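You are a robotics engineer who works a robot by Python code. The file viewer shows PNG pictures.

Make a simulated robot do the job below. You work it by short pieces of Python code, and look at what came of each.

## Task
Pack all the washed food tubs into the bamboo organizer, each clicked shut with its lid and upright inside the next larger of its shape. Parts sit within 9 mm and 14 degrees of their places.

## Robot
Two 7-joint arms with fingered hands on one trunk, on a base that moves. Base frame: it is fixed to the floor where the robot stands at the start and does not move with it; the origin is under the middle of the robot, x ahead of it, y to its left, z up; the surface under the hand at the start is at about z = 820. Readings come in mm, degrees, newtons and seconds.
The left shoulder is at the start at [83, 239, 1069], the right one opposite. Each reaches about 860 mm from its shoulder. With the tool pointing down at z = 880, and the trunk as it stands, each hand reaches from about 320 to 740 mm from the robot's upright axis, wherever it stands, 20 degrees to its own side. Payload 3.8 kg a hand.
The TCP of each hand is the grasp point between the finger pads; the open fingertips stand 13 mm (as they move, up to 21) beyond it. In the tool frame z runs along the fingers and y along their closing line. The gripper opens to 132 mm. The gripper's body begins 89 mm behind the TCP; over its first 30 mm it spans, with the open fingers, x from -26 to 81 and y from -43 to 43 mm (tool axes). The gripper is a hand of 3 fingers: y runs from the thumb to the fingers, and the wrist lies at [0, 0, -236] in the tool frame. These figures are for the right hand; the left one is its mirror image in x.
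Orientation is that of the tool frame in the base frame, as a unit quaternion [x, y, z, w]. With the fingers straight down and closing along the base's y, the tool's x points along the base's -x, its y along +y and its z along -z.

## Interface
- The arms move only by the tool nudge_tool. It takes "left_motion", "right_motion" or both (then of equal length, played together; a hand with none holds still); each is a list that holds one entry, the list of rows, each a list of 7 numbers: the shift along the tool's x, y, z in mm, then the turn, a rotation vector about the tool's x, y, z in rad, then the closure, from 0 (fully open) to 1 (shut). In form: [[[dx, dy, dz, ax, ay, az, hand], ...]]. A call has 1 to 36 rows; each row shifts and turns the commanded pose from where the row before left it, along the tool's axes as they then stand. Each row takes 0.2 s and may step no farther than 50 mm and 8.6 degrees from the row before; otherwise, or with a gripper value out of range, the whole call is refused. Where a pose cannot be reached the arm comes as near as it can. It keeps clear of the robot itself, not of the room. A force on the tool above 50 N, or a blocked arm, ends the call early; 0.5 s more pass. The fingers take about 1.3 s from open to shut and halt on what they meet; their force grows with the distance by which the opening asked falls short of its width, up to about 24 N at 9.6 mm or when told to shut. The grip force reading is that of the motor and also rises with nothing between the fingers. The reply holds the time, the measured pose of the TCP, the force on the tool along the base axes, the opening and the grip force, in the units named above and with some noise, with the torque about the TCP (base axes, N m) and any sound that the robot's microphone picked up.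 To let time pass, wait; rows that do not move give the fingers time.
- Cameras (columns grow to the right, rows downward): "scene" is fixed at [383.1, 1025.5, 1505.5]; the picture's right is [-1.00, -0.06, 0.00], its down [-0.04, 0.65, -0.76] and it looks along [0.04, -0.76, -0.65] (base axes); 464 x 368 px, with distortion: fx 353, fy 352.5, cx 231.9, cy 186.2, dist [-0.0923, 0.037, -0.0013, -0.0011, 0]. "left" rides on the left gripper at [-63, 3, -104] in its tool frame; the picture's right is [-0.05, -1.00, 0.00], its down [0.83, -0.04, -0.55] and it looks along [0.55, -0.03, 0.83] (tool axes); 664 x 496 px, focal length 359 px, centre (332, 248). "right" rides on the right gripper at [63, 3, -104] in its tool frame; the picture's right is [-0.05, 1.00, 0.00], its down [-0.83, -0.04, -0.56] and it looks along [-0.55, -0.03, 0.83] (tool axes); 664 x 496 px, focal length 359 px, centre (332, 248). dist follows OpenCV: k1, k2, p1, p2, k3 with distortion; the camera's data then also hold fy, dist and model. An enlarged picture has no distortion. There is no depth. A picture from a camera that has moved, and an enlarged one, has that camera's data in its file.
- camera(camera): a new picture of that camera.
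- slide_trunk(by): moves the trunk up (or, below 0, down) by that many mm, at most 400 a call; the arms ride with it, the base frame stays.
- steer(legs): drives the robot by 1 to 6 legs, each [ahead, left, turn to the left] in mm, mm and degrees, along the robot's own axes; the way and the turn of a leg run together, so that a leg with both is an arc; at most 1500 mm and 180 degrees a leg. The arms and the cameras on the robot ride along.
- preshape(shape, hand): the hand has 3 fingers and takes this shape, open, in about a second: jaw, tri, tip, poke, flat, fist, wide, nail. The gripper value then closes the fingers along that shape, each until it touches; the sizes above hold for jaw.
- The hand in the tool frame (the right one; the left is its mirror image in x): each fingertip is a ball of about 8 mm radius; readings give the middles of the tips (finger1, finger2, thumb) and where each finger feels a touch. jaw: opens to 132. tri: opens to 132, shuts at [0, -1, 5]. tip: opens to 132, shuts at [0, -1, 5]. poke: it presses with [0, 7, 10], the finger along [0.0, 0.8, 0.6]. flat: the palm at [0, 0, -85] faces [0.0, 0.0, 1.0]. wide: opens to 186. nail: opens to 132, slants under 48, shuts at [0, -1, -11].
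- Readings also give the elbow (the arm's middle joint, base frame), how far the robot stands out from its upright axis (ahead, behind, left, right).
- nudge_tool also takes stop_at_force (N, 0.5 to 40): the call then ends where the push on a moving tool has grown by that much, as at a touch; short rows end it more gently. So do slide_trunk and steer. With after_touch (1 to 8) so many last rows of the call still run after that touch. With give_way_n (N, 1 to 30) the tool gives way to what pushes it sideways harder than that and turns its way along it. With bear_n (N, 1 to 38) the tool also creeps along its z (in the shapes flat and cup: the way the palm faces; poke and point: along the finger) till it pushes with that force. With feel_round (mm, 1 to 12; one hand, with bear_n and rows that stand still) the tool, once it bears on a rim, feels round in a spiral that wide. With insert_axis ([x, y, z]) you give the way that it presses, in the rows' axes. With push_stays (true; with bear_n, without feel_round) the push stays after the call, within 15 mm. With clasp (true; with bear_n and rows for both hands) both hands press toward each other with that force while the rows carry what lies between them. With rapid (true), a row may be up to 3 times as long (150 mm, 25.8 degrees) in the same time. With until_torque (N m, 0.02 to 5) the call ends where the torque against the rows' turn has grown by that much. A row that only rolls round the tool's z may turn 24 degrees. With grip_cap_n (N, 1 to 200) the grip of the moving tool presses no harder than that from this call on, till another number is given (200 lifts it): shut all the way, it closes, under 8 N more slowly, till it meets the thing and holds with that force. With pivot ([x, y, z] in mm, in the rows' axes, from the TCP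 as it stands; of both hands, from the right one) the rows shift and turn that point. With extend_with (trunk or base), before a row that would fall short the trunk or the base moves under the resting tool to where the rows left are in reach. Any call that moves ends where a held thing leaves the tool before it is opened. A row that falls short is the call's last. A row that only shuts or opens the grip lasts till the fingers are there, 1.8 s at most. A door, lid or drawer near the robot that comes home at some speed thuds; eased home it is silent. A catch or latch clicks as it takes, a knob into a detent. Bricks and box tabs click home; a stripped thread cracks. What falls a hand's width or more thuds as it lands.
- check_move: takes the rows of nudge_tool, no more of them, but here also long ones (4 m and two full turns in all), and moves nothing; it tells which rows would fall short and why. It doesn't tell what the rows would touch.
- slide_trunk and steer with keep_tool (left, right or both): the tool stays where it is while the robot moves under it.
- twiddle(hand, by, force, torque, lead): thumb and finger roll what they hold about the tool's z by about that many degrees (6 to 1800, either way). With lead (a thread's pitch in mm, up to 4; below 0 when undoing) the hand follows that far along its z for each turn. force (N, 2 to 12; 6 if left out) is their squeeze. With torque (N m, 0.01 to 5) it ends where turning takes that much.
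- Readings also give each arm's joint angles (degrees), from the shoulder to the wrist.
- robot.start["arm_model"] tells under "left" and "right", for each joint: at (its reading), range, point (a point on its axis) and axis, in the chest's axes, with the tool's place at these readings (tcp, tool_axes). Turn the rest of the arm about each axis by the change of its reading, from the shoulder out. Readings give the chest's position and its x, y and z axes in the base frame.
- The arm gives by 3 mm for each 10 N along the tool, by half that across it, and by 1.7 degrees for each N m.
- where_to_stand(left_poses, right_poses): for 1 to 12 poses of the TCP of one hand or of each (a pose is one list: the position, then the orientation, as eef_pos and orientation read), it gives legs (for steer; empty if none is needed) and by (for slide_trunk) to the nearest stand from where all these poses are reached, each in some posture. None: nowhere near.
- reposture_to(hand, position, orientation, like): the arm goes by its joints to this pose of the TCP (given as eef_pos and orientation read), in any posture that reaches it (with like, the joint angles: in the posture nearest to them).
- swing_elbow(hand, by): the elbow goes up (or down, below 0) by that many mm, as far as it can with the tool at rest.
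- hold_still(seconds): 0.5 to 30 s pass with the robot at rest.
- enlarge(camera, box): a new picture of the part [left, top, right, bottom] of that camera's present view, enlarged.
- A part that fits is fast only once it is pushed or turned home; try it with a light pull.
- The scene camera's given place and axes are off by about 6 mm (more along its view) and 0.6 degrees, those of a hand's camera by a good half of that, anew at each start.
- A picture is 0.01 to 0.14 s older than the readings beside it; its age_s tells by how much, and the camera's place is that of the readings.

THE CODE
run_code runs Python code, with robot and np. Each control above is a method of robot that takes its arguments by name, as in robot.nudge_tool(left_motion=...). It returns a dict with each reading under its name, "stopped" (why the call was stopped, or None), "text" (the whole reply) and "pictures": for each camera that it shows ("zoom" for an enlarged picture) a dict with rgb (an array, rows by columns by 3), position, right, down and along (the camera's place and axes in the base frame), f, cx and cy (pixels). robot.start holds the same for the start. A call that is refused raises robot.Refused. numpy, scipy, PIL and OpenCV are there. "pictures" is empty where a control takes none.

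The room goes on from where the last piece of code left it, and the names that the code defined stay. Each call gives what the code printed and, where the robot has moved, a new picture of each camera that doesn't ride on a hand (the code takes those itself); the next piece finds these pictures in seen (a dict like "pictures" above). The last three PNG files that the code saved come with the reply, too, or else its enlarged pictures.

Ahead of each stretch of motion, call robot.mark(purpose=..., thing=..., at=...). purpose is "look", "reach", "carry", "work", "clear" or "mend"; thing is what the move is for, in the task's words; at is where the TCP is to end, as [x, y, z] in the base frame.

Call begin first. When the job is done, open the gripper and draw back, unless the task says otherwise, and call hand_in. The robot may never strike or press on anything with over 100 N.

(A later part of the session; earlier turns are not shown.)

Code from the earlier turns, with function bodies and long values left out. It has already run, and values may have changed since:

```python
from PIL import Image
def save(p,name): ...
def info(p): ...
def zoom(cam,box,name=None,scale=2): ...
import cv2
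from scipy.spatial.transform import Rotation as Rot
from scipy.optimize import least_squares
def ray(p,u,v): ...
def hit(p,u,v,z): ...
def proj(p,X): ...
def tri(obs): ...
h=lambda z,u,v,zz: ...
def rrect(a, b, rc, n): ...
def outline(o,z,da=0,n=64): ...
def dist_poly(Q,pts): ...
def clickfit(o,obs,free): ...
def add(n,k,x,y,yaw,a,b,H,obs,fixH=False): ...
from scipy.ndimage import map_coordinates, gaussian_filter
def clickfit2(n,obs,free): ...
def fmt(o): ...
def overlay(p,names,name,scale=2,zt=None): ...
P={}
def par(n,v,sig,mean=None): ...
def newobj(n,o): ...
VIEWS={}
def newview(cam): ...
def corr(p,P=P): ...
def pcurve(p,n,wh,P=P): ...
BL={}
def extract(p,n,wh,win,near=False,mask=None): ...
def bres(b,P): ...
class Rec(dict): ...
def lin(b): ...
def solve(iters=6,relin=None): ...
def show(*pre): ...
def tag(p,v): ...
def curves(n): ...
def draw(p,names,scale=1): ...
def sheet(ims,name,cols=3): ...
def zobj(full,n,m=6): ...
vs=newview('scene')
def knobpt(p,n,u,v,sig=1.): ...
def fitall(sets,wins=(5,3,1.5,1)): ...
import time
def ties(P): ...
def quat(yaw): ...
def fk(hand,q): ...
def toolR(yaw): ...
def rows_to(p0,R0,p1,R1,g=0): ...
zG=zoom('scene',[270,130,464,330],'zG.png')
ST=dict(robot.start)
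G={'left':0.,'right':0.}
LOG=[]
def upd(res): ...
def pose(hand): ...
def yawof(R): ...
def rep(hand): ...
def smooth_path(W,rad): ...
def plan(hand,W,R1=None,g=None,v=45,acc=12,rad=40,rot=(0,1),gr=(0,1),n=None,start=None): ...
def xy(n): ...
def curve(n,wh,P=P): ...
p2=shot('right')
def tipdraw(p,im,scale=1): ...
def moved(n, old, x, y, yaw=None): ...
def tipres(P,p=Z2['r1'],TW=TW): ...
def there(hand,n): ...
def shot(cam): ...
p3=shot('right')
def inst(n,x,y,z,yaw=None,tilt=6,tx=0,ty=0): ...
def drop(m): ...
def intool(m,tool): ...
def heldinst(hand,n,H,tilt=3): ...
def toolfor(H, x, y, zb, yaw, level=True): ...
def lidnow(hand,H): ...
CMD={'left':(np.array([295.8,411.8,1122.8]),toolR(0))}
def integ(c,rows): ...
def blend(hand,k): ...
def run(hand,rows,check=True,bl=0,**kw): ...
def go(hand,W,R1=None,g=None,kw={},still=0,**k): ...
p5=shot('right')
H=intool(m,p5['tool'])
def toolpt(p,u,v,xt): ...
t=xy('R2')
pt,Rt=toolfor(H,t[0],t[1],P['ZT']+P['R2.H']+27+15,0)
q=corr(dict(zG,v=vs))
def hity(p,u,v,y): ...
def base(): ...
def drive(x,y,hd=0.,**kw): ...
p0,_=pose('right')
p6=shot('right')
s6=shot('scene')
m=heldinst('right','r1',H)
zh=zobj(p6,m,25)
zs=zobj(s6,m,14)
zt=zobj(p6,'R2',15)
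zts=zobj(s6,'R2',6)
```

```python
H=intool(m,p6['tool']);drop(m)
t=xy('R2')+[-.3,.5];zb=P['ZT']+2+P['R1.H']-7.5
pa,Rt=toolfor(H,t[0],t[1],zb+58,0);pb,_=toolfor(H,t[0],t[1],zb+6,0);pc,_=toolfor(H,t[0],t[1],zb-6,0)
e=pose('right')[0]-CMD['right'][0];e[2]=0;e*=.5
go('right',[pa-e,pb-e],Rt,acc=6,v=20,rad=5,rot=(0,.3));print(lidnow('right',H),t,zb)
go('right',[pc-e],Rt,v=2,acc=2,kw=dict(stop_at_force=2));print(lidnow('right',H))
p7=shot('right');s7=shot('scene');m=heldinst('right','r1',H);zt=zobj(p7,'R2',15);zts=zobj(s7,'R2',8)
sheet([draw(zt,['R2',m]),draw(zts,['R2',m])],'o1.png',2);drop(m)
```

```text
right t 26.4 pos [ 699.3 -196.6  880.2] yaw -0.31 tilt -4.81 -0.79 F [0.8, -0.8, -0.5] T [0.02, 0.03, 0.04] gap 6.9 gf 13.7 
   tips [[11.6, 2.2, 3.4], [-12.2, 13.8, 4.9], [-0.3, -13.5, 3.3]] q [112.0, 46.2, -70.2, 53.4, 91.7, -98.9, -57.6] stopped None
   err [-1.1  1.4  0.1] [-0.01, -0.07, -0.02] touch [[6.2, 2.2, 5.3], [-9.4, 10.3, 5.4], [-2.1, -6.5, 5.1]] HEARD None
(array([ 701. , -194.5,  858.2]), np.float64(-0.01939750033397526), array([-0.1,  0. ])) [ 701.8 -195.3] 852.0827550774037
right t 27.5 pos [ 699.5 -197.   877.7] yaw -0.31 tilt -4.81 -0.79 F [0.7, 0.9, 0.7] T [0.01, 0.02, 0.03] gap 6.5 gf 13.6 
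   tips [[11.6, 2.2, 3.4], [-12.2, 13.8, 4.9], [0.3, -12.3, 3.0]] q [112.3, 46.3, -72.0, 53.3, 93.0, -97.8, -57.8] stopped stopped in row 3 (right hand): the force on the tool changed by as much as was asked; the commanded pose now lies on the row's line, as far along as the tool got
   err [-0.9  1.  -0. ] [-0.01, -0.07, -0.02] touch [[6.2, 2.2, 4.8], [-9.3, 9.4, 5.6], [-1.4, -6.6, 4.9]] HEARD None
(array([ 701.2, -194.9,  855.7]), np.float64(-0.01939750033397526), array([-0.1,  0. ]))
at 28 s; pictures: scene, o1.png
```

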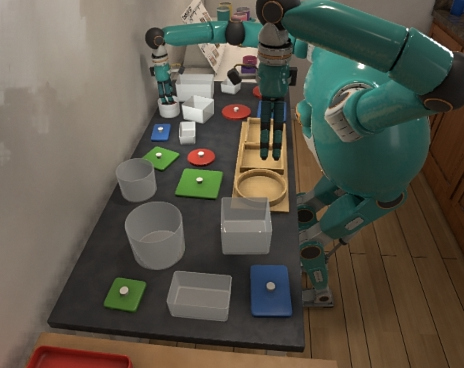

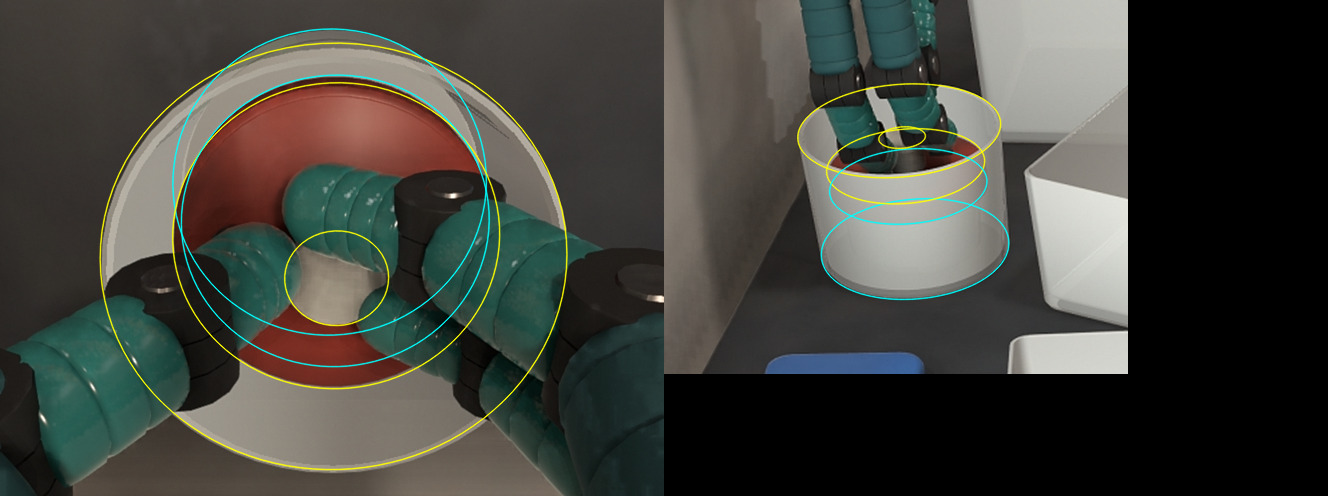

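```python
robot.mark(purpose='clear',thing='smallest round tub',at=[690,-185,950])
run('right',[[0,0,0,0,0,0,.83]])
p0=CMD['right'][0]
go('right',[p0+[0,0,35],[690,-185,950]],0,.7,acc=8,v=30,rad=20,gr=(.35,1),rot=(.3,1))
p8=shot('right');s8=shot('scene')
m=inst('r1',*xy('R2'),855,tilt=0)
ZZ={'R2':zobj(p8,'R2',12)};ZZ[m]=ZZ['R2']
for key in list(BL):
    if key[1]=='R2' and VIEWS[BL[key]['p']['v']]=='scene': pass
old=xy('R2').copy();moved('R2','R2@0',*old)
zts=zobj(s8,'R2',6)
fitall([ZZ,{'R2':zts}],(3,1.5,1));show('R2',m,'R2@0')
sheet([draw(ZZ['R2'],['R2',m]),draw(zts,['R2',m])],'o1.png',2)
```

```text
right t 29.0 pos [ 699.7 -197.   877.5] yaw -0.31 tilt -4.81 -0.79 F [0.2, 0.5, 0.4] T [-0.03, 0.01, 0.0] gap 25.2 gf 0.1 
   tips [[12.1, 20.1, 5.1], [-12.9, 20.3, 4.6], [-0.5, -19.8, 3.8]] q [112.3, 46.3, -72.0, 53.3, 93.0, -97.8, -57.8] stopped None
   err [-0.7  1.  -0.2] [-0.01, -0.07, -0.02] touch None HEARD None
right t 30.6 pos [ 688.9 -183.5  950.1] yaw 0.23 tilt -0.11 -0.23 F [1.2, 0.9, 0.1] T [-0.03, 0.02, -0.04] gap 40.1 gf 0.0 
   tips [[12.5, 26.4, 5.5], [-11.7, 27.1, 4.6], [-0.7, -28.3, 3.8]] q [116.9, 50.9, -68.3, 63.0, 93.0, -101.1, -51.3] stopped None
   err [-1.1  1.5  0.1] [-0.23, 0.11, 0.23] touch None HEARD None
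R2 x=699.94±0.8 y=-192.36±0.5 a=41.13±0.1 H=57.58±0.2
r1@8 x=699.78±0.8 y=-192.23±0.5 z=851.60±0.8
R2@0 x=701.42±0.8 y=-195.28±0.6
at 31 s; pictures: scene, o1.png
```

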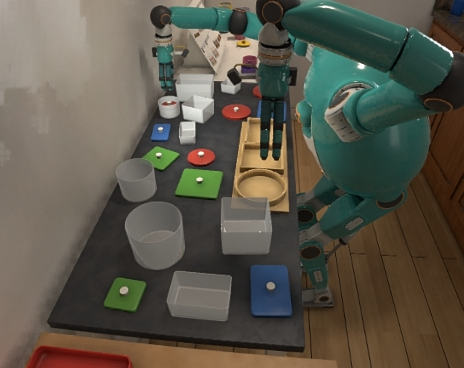

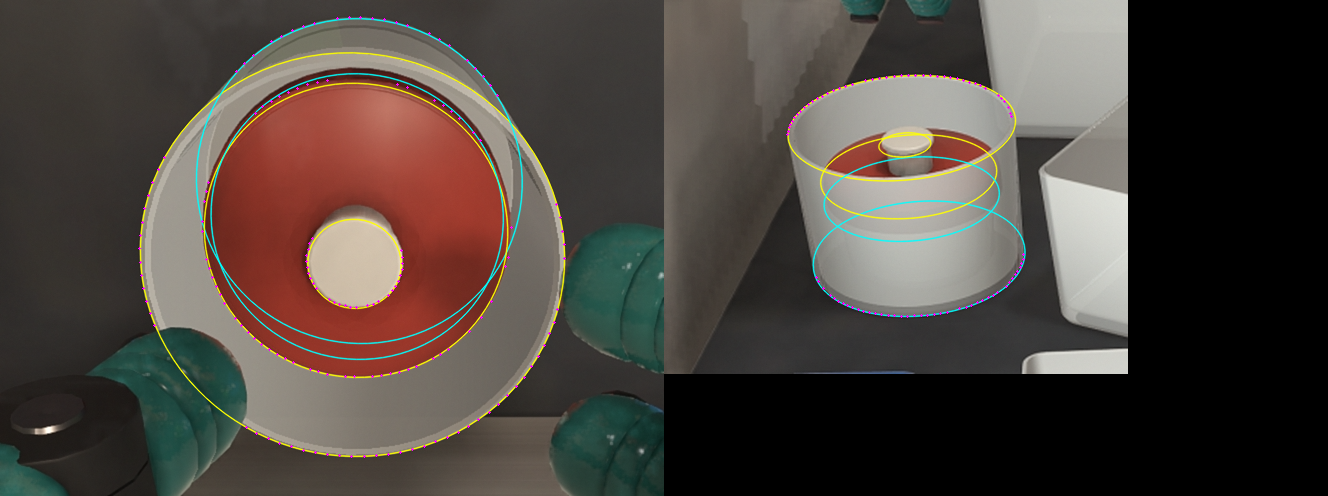

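```python
import inspect
def extract(p,n,wh,win,near=False,mask=None):
    Q,nn,sc,far=pcurve(p,n,wh);tub=n[0].isupper()
    if 'sm' not in p: p['sm']=gaussian_filter(p['rgb'].astype(np.float32),(.8,.8,0))
    im=p['sm'];Hh,W=im.shape[:2]
    if wh=='k': ok=far>-.15
    elif wh=='t': ok=(far>.03)|near
    else: ok=far<-.05
    idx=[];E=[]
    for i in np.where(ok)[0]:
        w=max(win*sc[i],2.5);s_=np.arange(-w-2,w+2.01,.5);pts=Q[i]+s_[:,None]*nn[i]
        if pts.min()<1 or pts[:,0].max()>W-2 or pts[:,1].max()>Hh-2: continue
        if mask is not None and mask(Q[i]): continue
        C=np.stack([map_coordinates(im[...,c],pts[:,::-1].T,order=1) for c in range(3)],1)
        teal=((C[:,1]>C[:,0]*1.25+4)&(C[:,2]>C[:,0]*1.2+3)&(C[:,1]>C[:,2]*.85)&(C[:,2]>C[:,1]*.7))
        if teal.mean()>.2: continue
        if tub:
            f=C.mean(1);thr=2
            if ((C.max(1)-C.min(1))/(C.sum(1)+15)).max()>.2: continue
        elif wh=='k': f=C.min(1);thr=5
        else:
            ch={'r':0,'s':1,'b':2}[n[0]];ot=[c for c in range(3) if c!=ch];f=C[:,ch]-C[:,ot].mean(1)
            f=.7*200*f/(C.sum(1)+12)+.3*np.sqrt(np.maximum(f,0)+8)*14;thr=3
        g=-np.gradient(f)*2
        sco=g*np.exp(-.5*(s_/w)**2);j=sco[2:-2].argmax()+2
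        if g[j]<thr or g[j]<g[j-1] or g[j]<g[j+1]: continue
        d=.5*(g[j-1]-g[j+1])/(g[j-1]-2*g[j]+g[j+1]-1e-9)
        idx.append(i);E.append(Q[i]+(s_[j]+d*.5)*nn[i])
    key=(p['id'],n,wh)
    if len(idx)>=5:
        idx=np.array(idx);sig=np.hypot(.7,sc[idx]*(.25 if wh!='b' else .5))*np.sqrt(max(len(idx),12)/12)
        BL[key]=dict(p=p,n=n,wh=wh,idx=idx,E=np.array(E),sig=sig,sc=sc[idx])
    else: BL.pop(key,None)
ZZs={m:zts};P[m+'.z']=854
for wn in(2,1): 
    for wh in curves(m): extract(ZZ['R2'],m,wh,wn)
    extract(zts,m,'k',wn);solve()
show(m,'R2');drop(m)
t=xy('r2')
robot.mark(purpose='reach',thing='second round lid',at=[t[0],t[1],846])
res=upd(robot.preshape(shape='tri',hand='right'));G['right']=0.;rep('right');blend('right',.5)
go('right',[[t[0]+25,t[1]-45,945],[t[0],t[1],880]],0,.72,rad=110)
p9=shot('right');s9=shot('scene');z=zobj(p9,'r2',15)
sheet([tipdraw(z,draw(z,['r2'],2),2)],'o1.png')
```

```text
r1@8 x=698.49±0.8 y=-192.01±0.5 z=853.97±0.5
R2 x=700.02±0.8 y=-192.39±0.5 a=41.13±0.1 H=57.59±0.2
right t 31.5 pos [ 688.9 -183.7  949.8] yaw 0.23 tilt -0.11 -0.23 F [0.1, 0.4, 0.1] T [0.02, 0.01, 0.03] gap 125.3 gf 0.0 
   tips [[12.6, 72.3, 6.2], [-11.7, 72.0, 6.8], [0.4, -72.4, 5.5]] q [116.9, 50.8, -68.3, 62.9, 93.0, -101.1, -51.4] stopped None
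right t 34.2 pos [540.7 101.9 881.6] yaw 0.11 tilt -0.11 -0.34 F [-0.7, 0.4, -0.2] T [0.01, 0.0, 0.05] gap 38.6 gf 5.7 
   tips [[12.5, 26.9, 4.6], [-12.1, 26.1, 5.1], [0.2, -28.1, 3.7]] q [118.7, 22.0, -70.9, 76.4, 91.1, -94.6, -10.1] stopped None
   err [-0.4  3.5  1.6] [-0.34, 0.11, 0.11] touch None HEARD None
at 34 s; pictures: scene, o1.png
```

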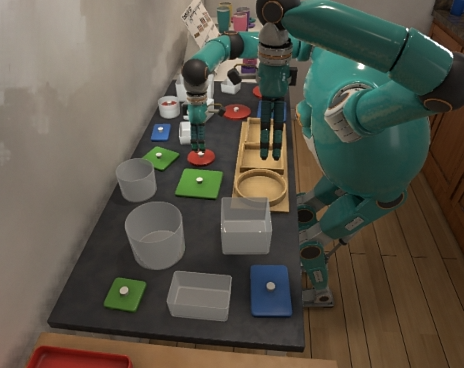

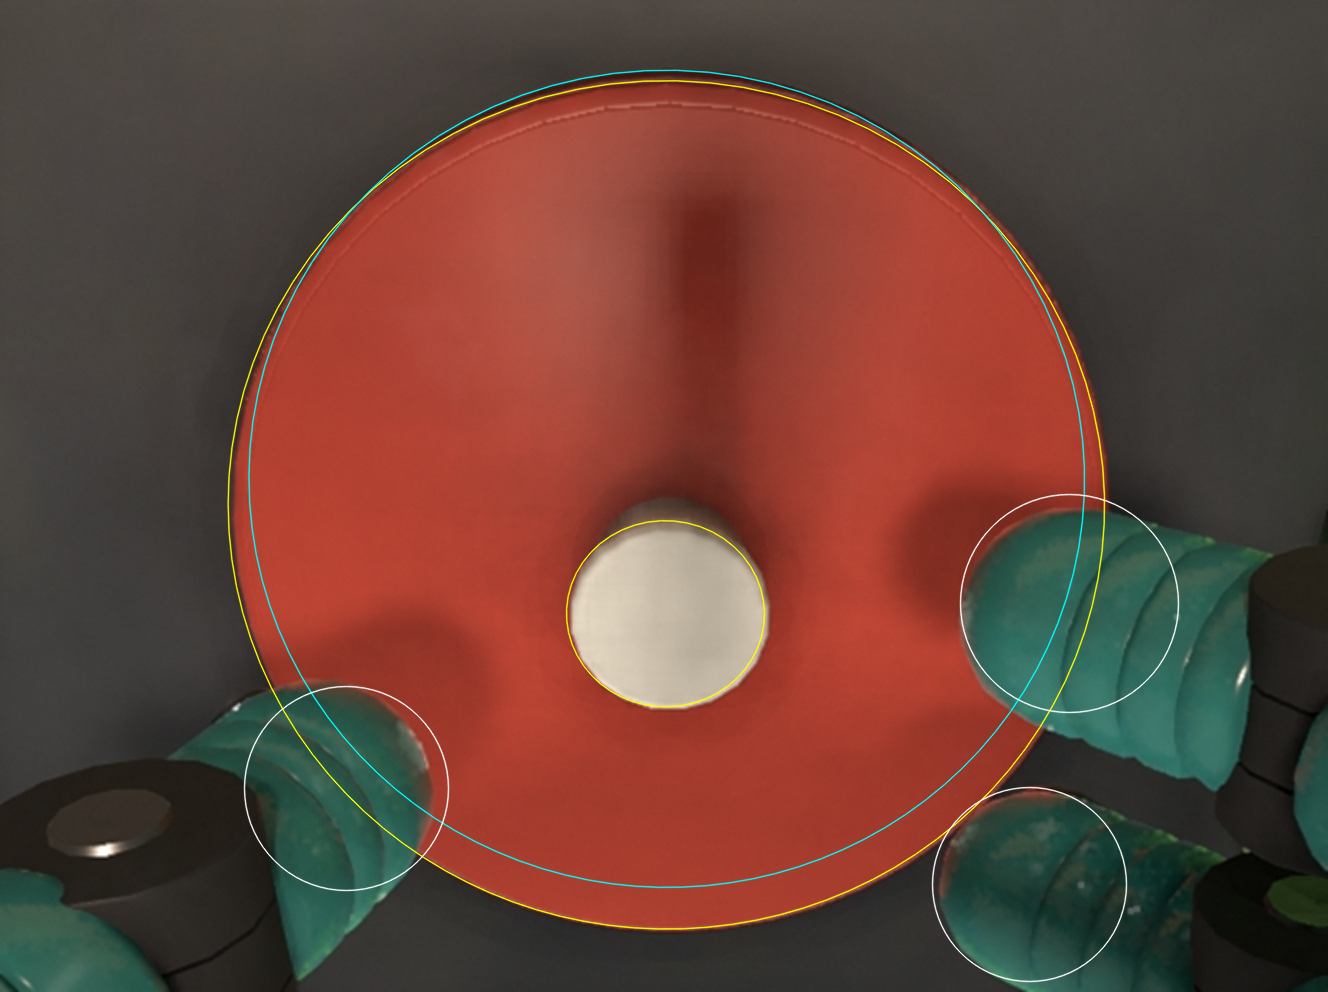

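```python
print('settled err',p9['tool'][0]-CMD['right'][0])
blend('right',.7)
fitall([{'r2':z}],(1.5,1));show('r2','right')
t=xy('r2')+[0,-1.5]
go('right',[[t[0],t[1],862],[t[0],t[1],846.3]],0,.76,acc=5,v=15,rad=8)
zz,ok=there('right','r2');print('settled err',pose('right')[0]-CMD['right'][0])
for key in list(BL):
    if key[0]==zz['id']:BL.pop(key)
if ok:
    run('right',[[0,0,0,0,0,0,1.]],grip_cap_n=12)
    p10=shot('right');rep('right');z=zobj(p10,'r2',10);sheet([tipdraw(z,draw(z,['r2'],2),2)],'o1.png')
```

```text
settled err [-0.4  3.5  1.6]
r2 x=541.18±0.8 y=98.60±0.4 a=44.22±0.1
right t0=-4.95±0.4 r0=0.21±0.1 t1=4.88±0.6 r1=0.24±0.1 t2=1.92±0.6 r2=-0.22±0.1
right t 35.7 pos [540.9  96.4 845.8] yaw -0.23 tilt -0.23 0.23 F [-0.2, 0.2, -1.5] T [0.01, 0.0, 0.0] gap 32.5 gf 0.1 
   tips [[11.7, 23.1, 4.6], [-12.3, 23.9, 5.5], [0.3, -24.4, 4.0]] q [115.0, 22.4, -72.2, 78.2, 88.4, -91.7, -9.3] stopped None
   err [-0.3 -0.7 -0.5] [0.23, 0.23, -0.23] touch None HEARD None
r2 knob edge pts 31 median off mm 0.74
settled err [-0.3 -0.7 -0.5]
right t 37.2 pos [541.   96.3 846.2] yaw -0.23 tilt -0.34 0.23 F [0.2, -0.3, 0.8] T [0.0, -0.01, -0.01] gap 12.0 gf 8.4 
   tips [[12.1, 10.4, 4.7], [-12.4, 12.0, 4.8], [-0.2, -15.7, 3.4]] q [115.0, 22.4, -72.2, 78.2, 88.4, -91.8, -9.4] stopped None
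   err [-0.2 -0.8 -0.1] [0.23, 0.34, -0.23] touch [[7.2, 5.4, 5.7], [-8.0, 8.2, 6.5], [0.3, -9.2, 5.5]] HEARD None
right t 37.2 pos [541.   96.3 846.2] yaw -0.23 tilt -0.34 0.23 F [0.2, -0.3, 0.8] T [0.0, -0.01, -0.01] gap 12.0 gf 8.4 
   tips [[12.1, 10.4, 4.7], [-12.4, 12.0, 4.8], [-0.2, -15.7, 3.4]] q [115.0, 22.4, -72.2, 78.2, 88.4, -91.8, -9.4] stopped None
at 37 s; pictures: scene, o1.png
```

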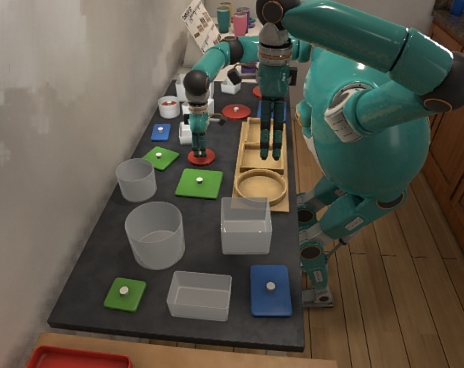

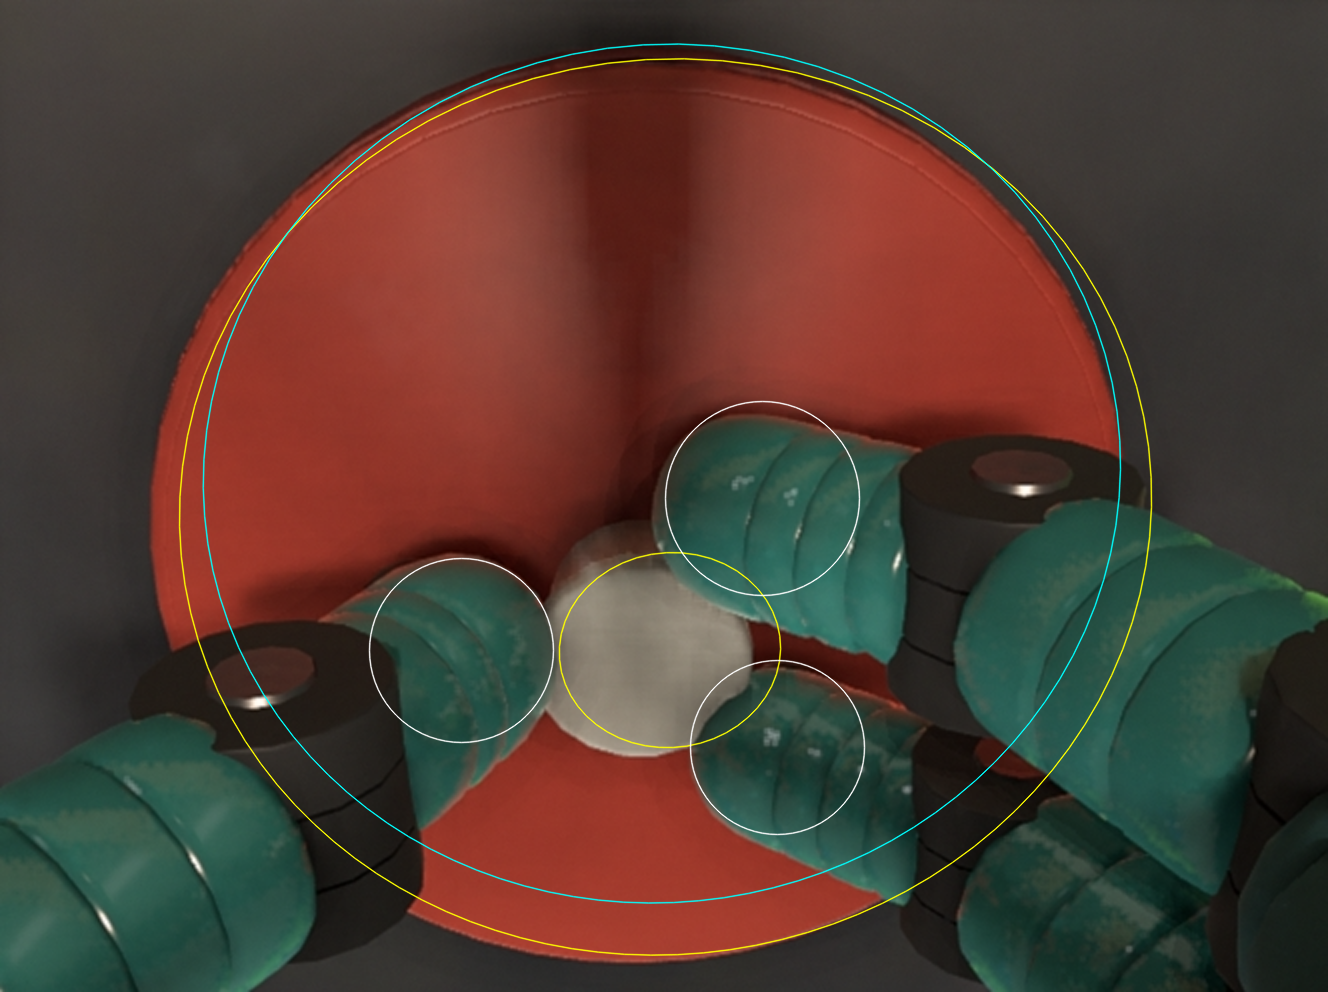

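```python
def H0(hand,n,yaw=0.):
    p0,R=pose(hand);return np.array([0,0,13+9.8-18.]),R.T@Rot.from_euler('z',yaw,degrees=True).as_matrix()
def held(hand,n,H,scene=True,tub=None,name='o1.png'):
    p=shot(hand);m=heldinst(hand,n,H);zh=zobj(p,m,20);sets=[{m:zh}];ims=[]
    s_=shot('scene');zs=zobj(s_,m,12)
    if scene: sets.append({m:zs})
    fitall(sets,(3,1.5,1));show(m);Hn=intool(m,p['tool']);ex=[tub] if tub else []
    print('in tool',Hn[0],'lid tilt',np.degrees((p['tool'][1]@Hn[1])[:2,2]))
    sheet([draw(zh,[m]+ex,1),draw(zs,[m]+ex,1.33)],name);drop(m);return Hn
H=H0('right','r2');t=xy('R2');zr=P['ZT']+P['R2.H']
pt,Rt=toolfor(H,t[0],t[1],zr+8,0)
robot.mark(purpose='carry',thing='second round lid',at=[t[0],t[1],zr+16])
p0=CMD['right'][0]
go('right',[[p0[0],p0[1],925],[pt[0],pt[1],935],pt],Rt,acc=10,v=42,rad=[60,25])
H=held('right','r2',H,tub='R2');print(lidnow('right',H),t,zr)
```

```text
right t 40.3 pos [ 699.8 -194.4  910.6] yaw -0.23 tilt -0.34 0.23 F [-0.1, -0.7, -0.4] T [0.0, -0.02, -0.01] gap 8.5 gf 11.3 
   tips [[12.9, 8.4, 4.9], [-12.4, 12.0, 4.8], [0.1, -14.1, 3.9]] q [112.6, 50.1, -67.3, 61.0, 90.4, -98.1, -53.5] stopped None
   err [-0.3 -2.1 -0.8] [-0.0, 0.0, -0.0] touch [[6.5, 5.9, 6.5], [-8.5, 8.2, 6.7], [-0.9, -6.6, 6.4]] HEARD None
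r2@9 x=699.66±0.8 y=-192.40±0.5 z=886.00±0.5 tx=-1.49±0.2 ty=2.36±0.2
in tool [0.1 2.  6.6] lid tilt [2.4 1.5]
(array([ 698.9, -192.9,  886. ]), np.float64(-0.03073065593806817), array([2.4, 1.5])) [ 700.  -192.3] 880.6297157297579
at 40 s; pictures: scene, o1.png
```

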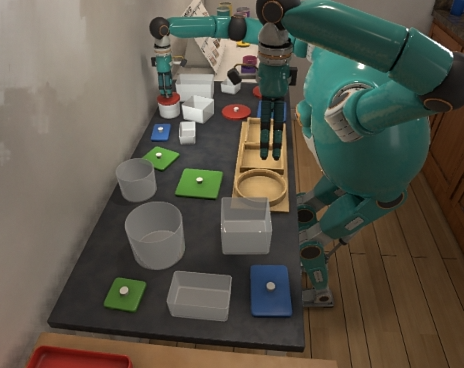

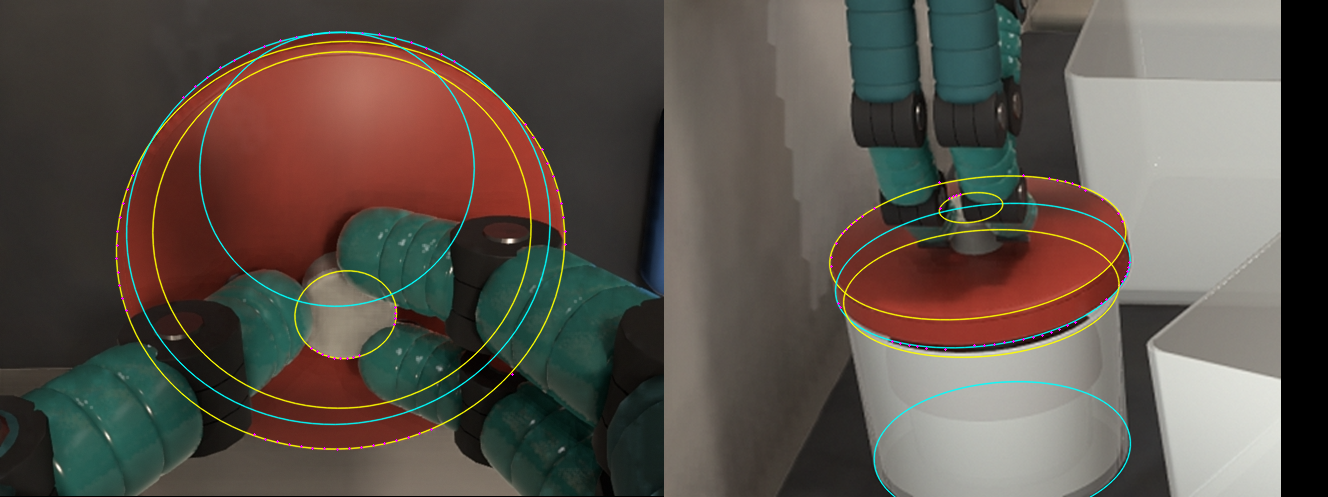

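```python
def bias(hand,e): CMD[hand]=(CMD[hand][0]+np.array(e,float),CMD[hand][1])
bias('right',[-.3,-.8,-.3])
def seatpose(H,R,x,y,zb):
    Rl=R@H[1];return np.array([x,y,zb])-(R@H[0]-18*Rl[:,2])
def press(hand,H,tub,R,F=16,thing='',depth=17):
    t=xy(tub);zr=P['ZT']+P[tub+'.H']
    pa=seatpose(H,R,t[0],t[1],zr+1.5);pb=seatpose(H,R,t[0],t[1],zr-depth)
    robot.mark(purpose='work',thing=thing,at=[float(pa[0]),float(pa[1]),float(zr+16)])
    res=go(hand,[pa,pb],R,v=2.,acc=2.,rad=.5,rot=(0,.2),kw=dict(stop_at_force=F))
    print('lid',lidnow(hand,H),'rim',t,zr);return res
res=press('right',H,'R2',toolR(0),thing='second round lid')
s_=shot('scene');zs=zobj(s_,'R2',10);p_=shot('right');zh=zobj(p_,'R2',25);sheet([draw(zh,['R2']),draw(zs,['R2'],1.33)],'o1.png')
```

```text
right t 43.0 pos [ 701.4 -194.4  894.8] yaw -0.34 tilt 0.23 0.34 F [-0.7, -2.8, 15.6] T [-0.02, -0.04, 0.04] gap 9.3 gf 12.5 
   tips [[12.9, 8.4, 4.9], [-12.0, 10.7, 3.2], [0.4, -13.5, 4.0]] q [110.8, 50.1, -67.1, 61.8, 89.5, -96.4, -53.3] stopped None
   err [ 0.7 -0.7  6.6] [0.34, -0.23, -0.34] touch [[6.5, 6.2, 5.2], [-8.3, 8.0, 6.0], [-1.1, -7.4, 5.2]] HEARD snap
lid (array([ 700.8, -192.8,  870.2]), np.float64(-0.14269453478789818), array([1.8, 1.4])) rim [ 700.  -192.3] 880.6283316502864
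at 43 s; pictures: scene, o1.png
```

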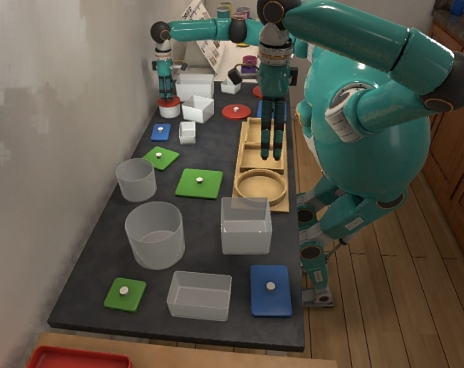

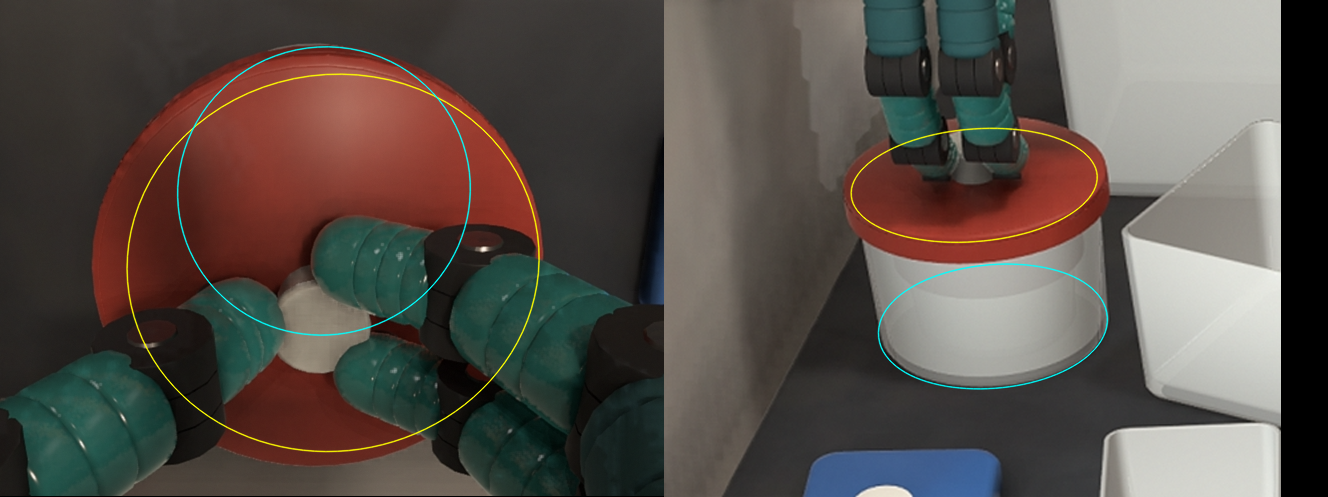

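```python
t=xy('R3')
robot.mark(purpose='carry',thing='second round tub',at=[t[0],t[1],900])
p0=CMD['right'][0]
go('right',[[p0[0],p0[1],950],[685,-170,992]],0,acc=6,v=25,rad=35)
H=held('right','r2',H0('right','r2'));print(lidnow('right',H))
```

```text
right t 45.0 pos [ 686.3 -173.6  987.6] yaw -0.23 tilt -0.23 0.23 F [-0.3, 0.6, 0.4] T [-0.01, 0.03, 0.01] gap 0.0 gf 7.3 
   tips [[12.1, 5.2, 4.5], [-11.7, 5.1, 5.1], [0.2, -6.8, 3.2]] q [119.7, 49.5, -65.3, 60.5, 92.7, -105.6, -50.9] stopped stopped in row 8 (right hand): the held thing left the tool; the commanded pose is now the measured one
   err [-0.4 -1.   0.2] [0.23, 0.23, -0.23] touch None HEARD None
r2@10 x=686.28±20.0 y=-173.58±20.0 z=964.80±10.0 tx=-0.00±3.0 ty=0.00±3.0
in tool [-0.   0.   4.8] lid tilt [0. 0.]
(array([ 686.3, -173.6,  964.8]), np.float64(-5.812572336054439e-17), array([0., 0.]))
at 46 s; pictures: scene, o1.png
```

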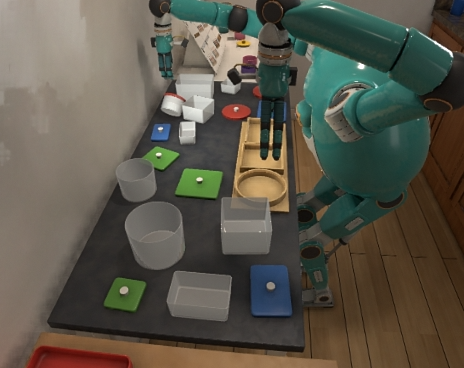

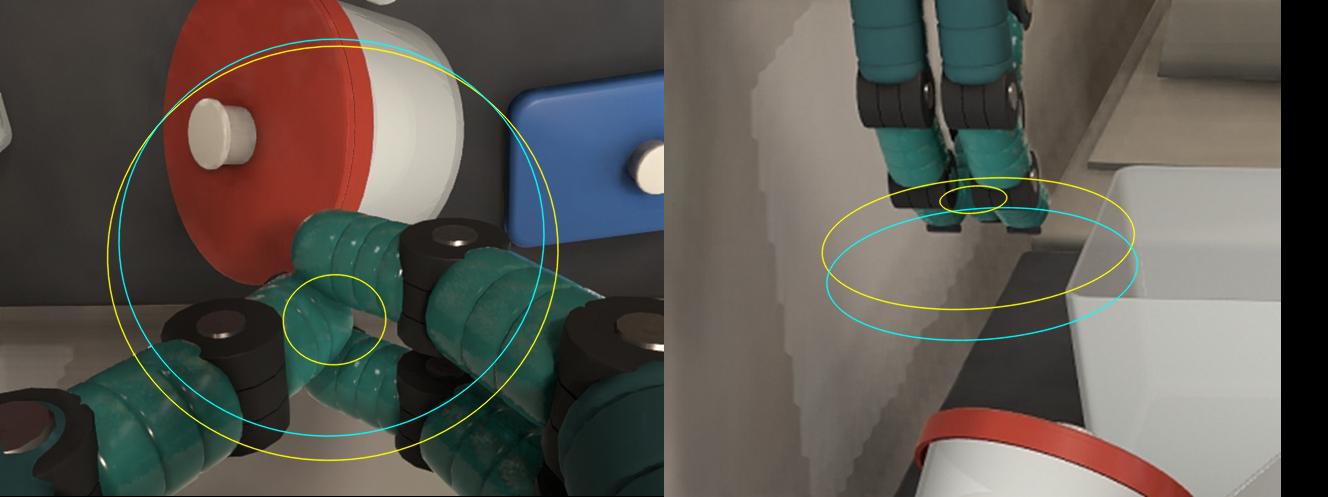

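```python
CMD['right']=pose('right')
res=upd(robot.hold_still(seconds=1.));print(res.get('heard'))
p_=shot('right');s_=shot('scene');zs=tag(robot.enlarge(camera='scene',box=[145,70,225,145])['pictures']['zoom'],vs)
Image.fromarray(draw(p_,['b1','S2','B3','B1'],2)).save('o1.png');Image.fromarray(draw(zs,['b1','S2','B3','B1'],2)).save('o2.png')
```

```text
None
at 48 s; pictures: scene, o1.png, o2.png
```

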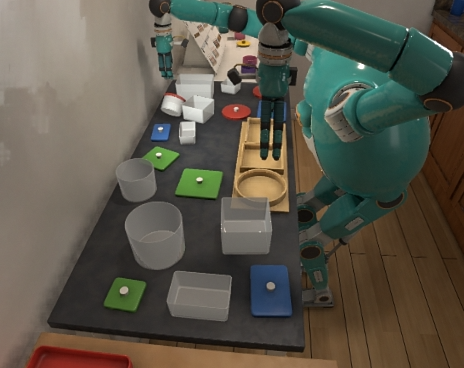

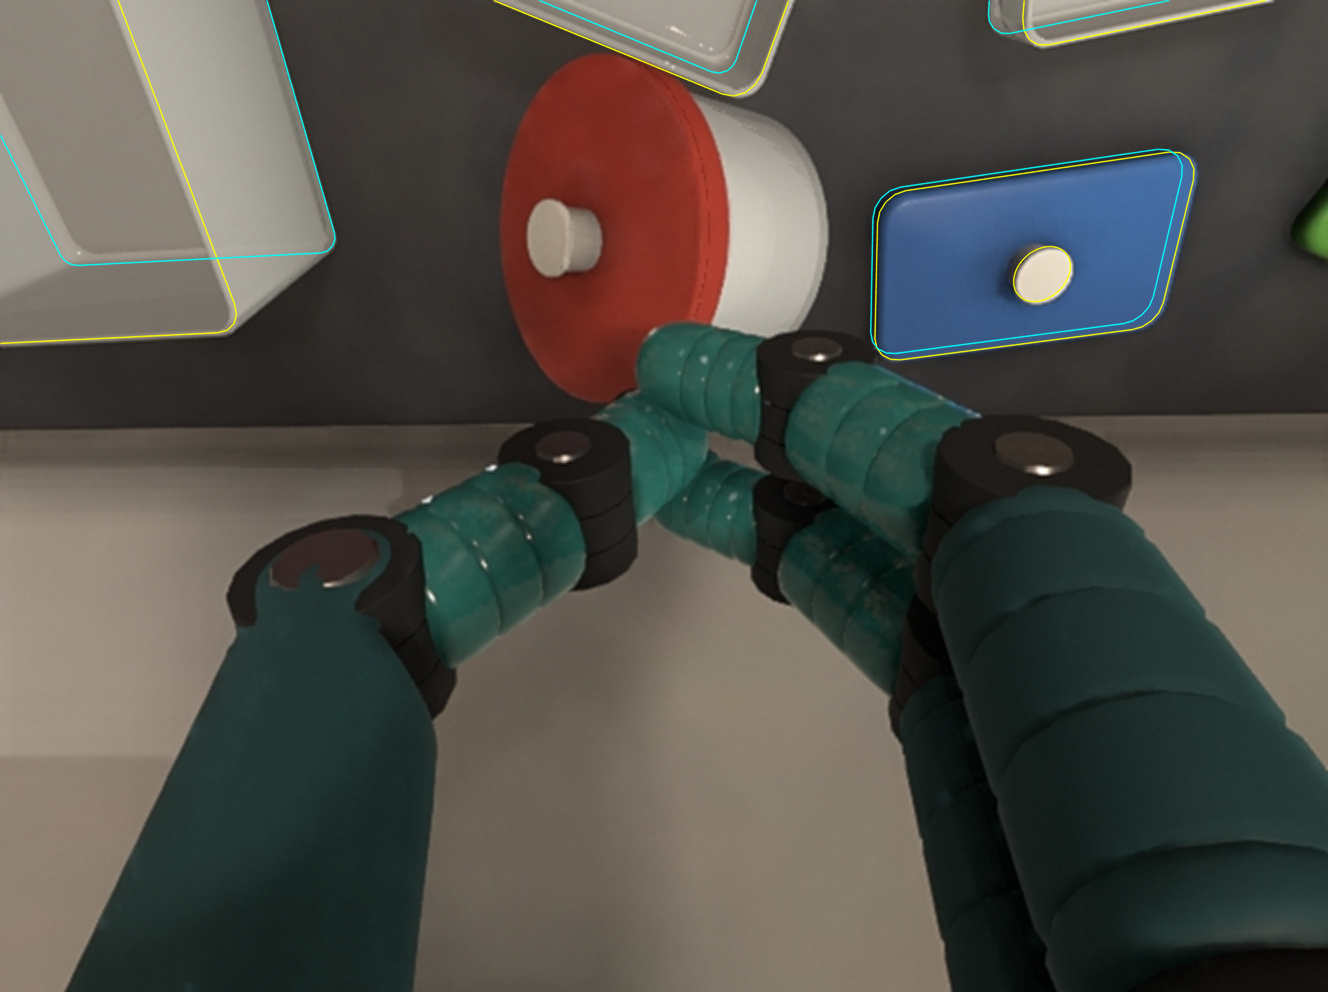

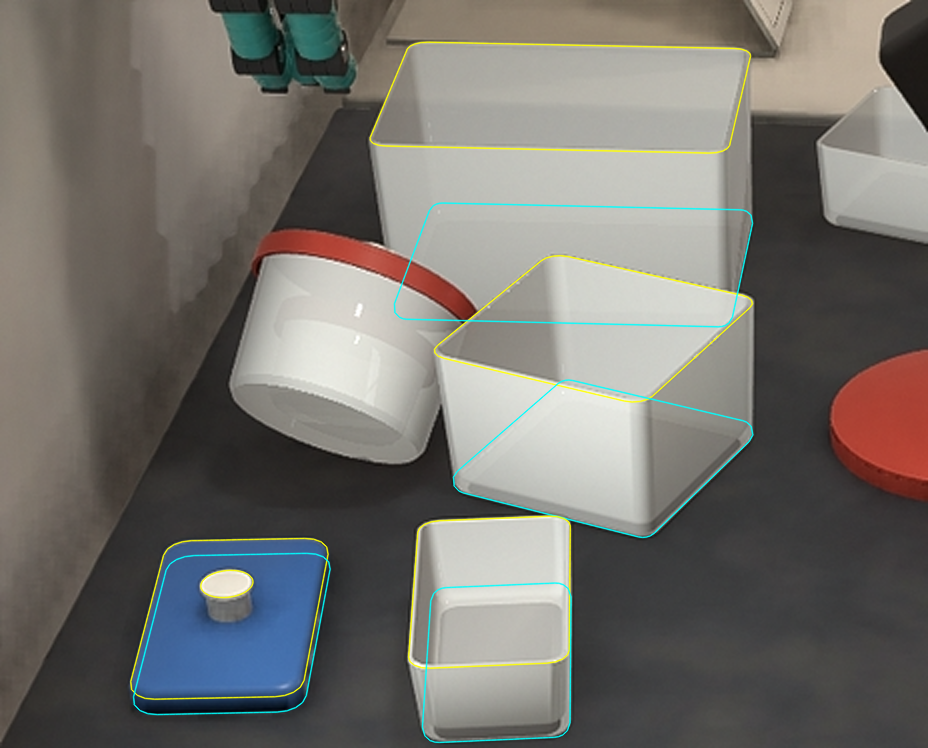

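```python
def pcurve(p,n,wh,P=P):
    q=corr(p,P);X,N,rad=curve(n,wh,P);Q=proj(q,X)
    ax=Rot.from_rotvec(np.radians([P[n+'.tx'],P[n+'.ty'],0])).as_matrix()[:,2] if n+'.tx' in P else np.array([0,0,1.])
    T=np.cross(ax,N);Tq=proj(q,X+T*.5)-Q;nn=np.stack([Tq[:,1],-Tq[:,0]],1);nn/=np.linalg.norm(nn,axis=1)[:,None]
    nn*=np.sign(((proj(q,X+N*.5)-Q)*nn).sum(1))[:,None]
    dep=(X-q['position'])@q['along'];sc=q['f']/dep
    V=X-q['position'];far=(N*V).sum(1)/np.linalg.norm(V,axis=1)
    return Q+nn*(rad*sc)[:,None],nn,sc,far
qh,qs=corr(p_),corr(zs)
def cyl(v,h_,r_):
    Rm=Rot.from_rotvec([v[3],v[4],0]).as_matrix();t=np.linspace(0,2*np.pi,120,endpoint=False)
    return np.c_[r_*np.cos(t),r_*np.sin(t),np.full(120,h_)]@Rm.T+v[:3]
LB=57.6-7
def f(v):
    R_=[]
    R_+=list(proj(qh,cyl(v,LB+22,0)[:1])[0]-[547/2,237/2])
    R_+=list(dist_poly(proj(qh,cyl(v,LB+9.7,44.2)),np.array([(500,228),(520,120),(560,68),(520,335),(560,385)])/2))
    R_+=list(dist_poly(proj(qh,cyl(v,LB,44.2)),np.array([(729,220),(715,140),(718,300)])/2))
    R_+=list(dist_poly(proj(qh,cyl(v,1,39)),np.array([(827,230),(812,160),(810,305)])/2))
    R_+=list(dist_poly(proj(qs,cyl(v,1,39)),np.array([(230,388),(260,420),(330,453),(400,464)])/2)*.5)
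    R_+=list(dist_poly(proj(qs,cyl(v,LB+9.7,44.2)),np.array([(300,230),(340,234),(440,278)])/2)*.5)
    return R_
sol=least_squares(f,[690,-150,850,.8,-.3]);v=sol.x;Rm=Rot.from_rotvec([v[3],v[4],0]).as_matrix();ax=Rm[:,2]
print(v[:3],'axis',ax*100,'tilt',np.degrees(np.arccos(ax[2])),np.round(sol.fun,1))
B=cyl(v,1,39);print('lowest',B[B[:,2].argmin()],'knob top',v[:3]+ax*(LB+22));Lc=cyl(v,LB+5,44.2);print('lid low',Lc[Lc[:,2].argmin()],'high',Lc[Lc[:,2].argmax()],'x range',Lc[:,0].min(),Lc[:,0].max())
So,_,_=curve('S2','t');print('S2 nearest',min(np.linalg.norm(So[:,:2]-c[:2],axis=1).min() for c in Lc));show('S2','B3')
ims=[]
for p,q in((p_,qh),(zs,qs)):
    im=cv2.resize(p['rgb'],None,fx=2,fy=2)
    for h_,r_ in((1,39),(LB,44.2),(LB+9.7,44.2),(LB+22,9.5)): cv2.polylines(im,[np.round(proj(q,cyl(v,h_,r_))*2).astype(np.int32)],True,(255,255,0),1)
    ims.append(im[:600,150:950])
sheet(ims,'o1.png')
```

```text
[ 689.5 -155.   849.7] axis [-23.8 -71.6  65.6] tilt 49.000195639439575 [-0.1 -0.2 -0.9 -0.2 -0.6  0.1 -0.6  0.2  0.3 -0.1 -0.8 -0.1 -0.9  0.6  0.8 -0.   0.4 -0.4 -1.1 -0.3]
lowest [ 681.4 -180.1  821. ] knob top [ 672.2 -207.   897.4]
lid low [ 667.4 -222.4  852.9] high [ 685.1 -167.2  919.6] x range 633.3296148487252 719.1944239213176
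S2 nearest 0.4440417213672196
S2 x=584.30±0.8 y=-178.28±0.6 a=46.86±0.2 yaw=-22.34±0.4 H=60.65±0.3
B3 x=617.21±0.8 y=-344.04±0.4 a=73.93±0.2 yaw=-0.17±0.2 b=51.89±0.2 H=79.95±0.3
at 48 s; pictures: o1.png
```

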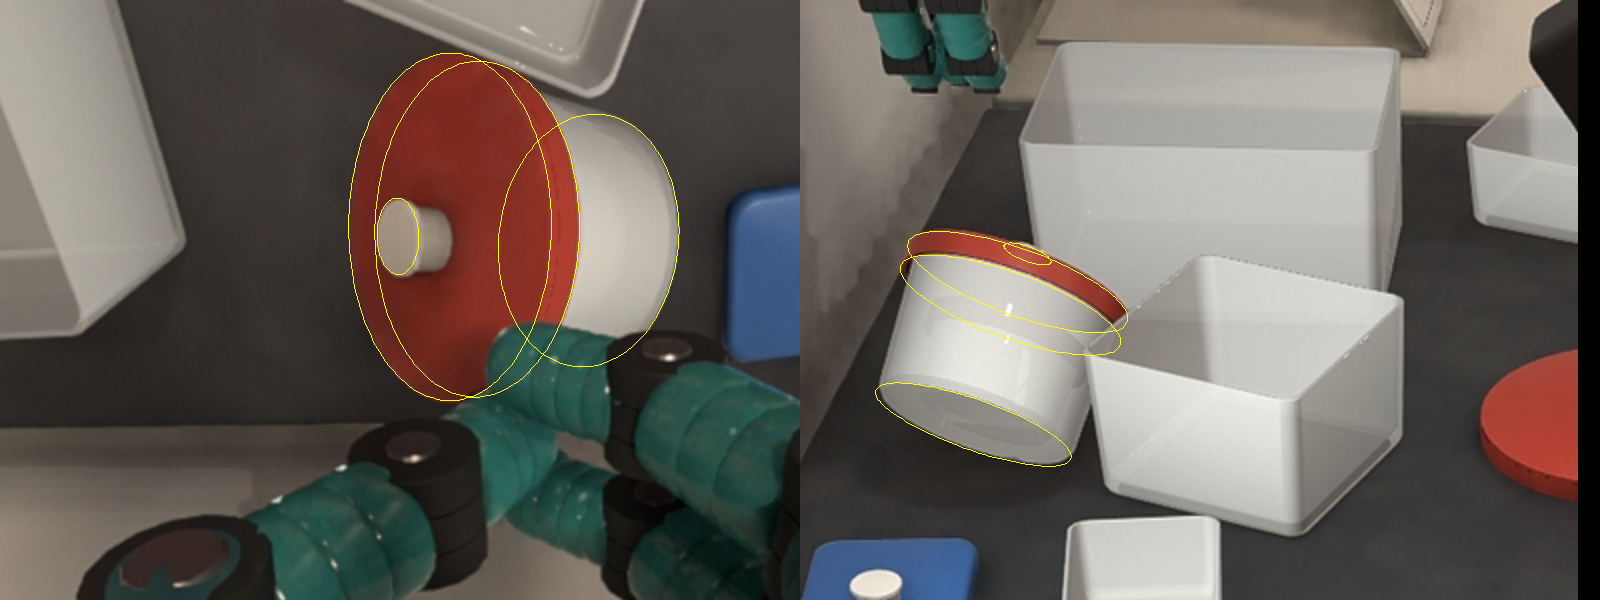

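```python
base_c=v[:3].copy();axT=ax.copy()
dh=-axT[:2]/np.linalg.norm(axT[:2]);tx_=np.r_[dh*axT[2],np.hypot(*axT[:2])];Rg=np.stack([tx_,np.cross(-axT,tx_),-axT],1)
pg=base_c+axT*(LB+9.7+13.3);print(pg,Rg*100)
robot.mark(purpose='mend',thing='second round tub',at=pg.tolist())
pre=pg+axT*30
rows=plan('right',[pg+axT*75+[0,10,25],pre],Rg,.72,start=CMD['right'],rad=30,acc=3,v=12,rot=(0,.9));print(len(rows))
print(robot.check_move(right_motion=[rows])['text'])
# clearance of the hand's outline from the tall oblong tub and the wall along the way
HP=np.array([[x,y,z] for x in(-28,28) for y,z in((-36,8),(36,8),(-68,-45),(68,-45),(-45,-90),(45,-90),(-45,-140),(45,-140),(-45,-240),(45,-240))]+[[85,y,z] for y in(-25,25) for z in(-90,-125)])
for i in range(0,len(rows)+1,3):
    p,R=integ(CMD['right'],rows[:i]);X=HP@R.T+p;print(i,p,'xmax %.0f zmin %.0f'%(X[:,0].max(),X[:,2].min()),'zmin over B3',X[X[:,1]<-280][:,2].min() if (X[:,1]<-280).any() else None)
X=HP@Rg.T+pg;print(X[X[:,2].argsort()][:12])
```

```text
[ 672.  -207.7  898. ] [[ 20.7  94.9  23.8]
 [ 62.3 -31.5  71.6]
 [ 75.5   0.  -65.6]]
19
every row is in reach
right fingertips at the last pose, as now bent (base frame): [[669.0, -221.0, 923.0], [664.0, -236.0, 905.0], [661.0, -227.0, 915.0]]
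0 [ 686.3 -173.6  987.6] xmax 715 zmin 979 zmin over B3 None
3 [ 681.7 -184.7  985.4] xmax 731 zmin 973 zmin over B3 None
6 [ 672.5 -207.   981. ] xmax 745 zmin 960 zmin over B3 1004.4013900277489
9 [ 663.3 -229.3  976.3] xmax 738 zmin 949 zmin over B3 988.9469484067359
12 [ 657.8 -243.4  959.5] xmax 729 zmin 930 zmin over B3 966.3716684071686
15 [ 661.2 -236.8  936.3] xmax 722 zmin 909 zmin over B3 949.9749280495873
18 [ 664.5 -230.   919.6] xmax 724 zmin 893 zmin over B3 927.9669189963685
[[ 633.9 -208.1  871.7]
 [ 702.3 -230.8  871.7]
 [ 591.  -236.   906.4]
 [ 720.  -278.8  906.4]
 [ 645.5 -173.2  913.9]
 [ 713.8 -195.9  913.9]
 [ 602.1 -275.4  935.9]
 [ 687.5 -303.8  935.9]
 [ 731.6 -243.9  948.7]
 [ 602.5 -201.1  948.7]
 [ 675.6 -339.6  968.7]
 [ 590.2 -311.3  968.7]]
at 48 s; pictures: scene
```

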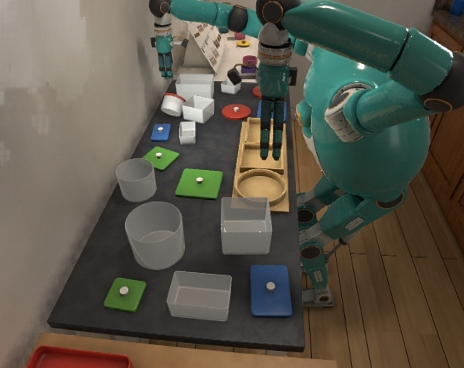

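```python
run('right',rows+[[0]*6+[.72]])
p_=shot('right');s_=shot('scene');zs=tag(robot.enlarge(camera='scene',box=[145,60,235,135])['pictures']['zoom'],vs)
def drawcyl(p,v,sc=2):
    im=cv2.resize(p['rgb'],None,fx=sc,fy=sc);q=corr(p)
    for h_,r_ in((1,39),(LB,44.2),(LB+9.7,44.2),(LB+22,9.5)): cv2.polylines(im,[np.round((proj(q,cyl(v,h_,r_))+.5)*sc-.5).astype(np.int32)],True,(255,255,0),1)
    return im
Image.fromarray(tipdraw(p_,drawcyl(p_,v),2)).save('o1.png');Image.fromarray(drawcyl(zs,v)).save('o2.png')
```

```text
right t 52.5 pos [ 663.5 -232.3  917.2] yaw -108.46 tilt 13.75 41.02 F [0.4, -0.2, -0.3] T [0.0, -0.01, 0.01] gap 35.5 gf 0.0 
   tips [[11.8, 26.0, 6.1], [-12.4, 25.8, 5.9], [-0.3, -27.5, 4.3]] q [81.6, 79.2, -48.9, 85.3, 126.9, -60.1, 33.5] stopped None
   err [-1.3 -3.1 -0.5] [0.0, -0.08, -0.1] touch None HEARD None
at 53 s; pictures: scene, o1.png, o2.png
```

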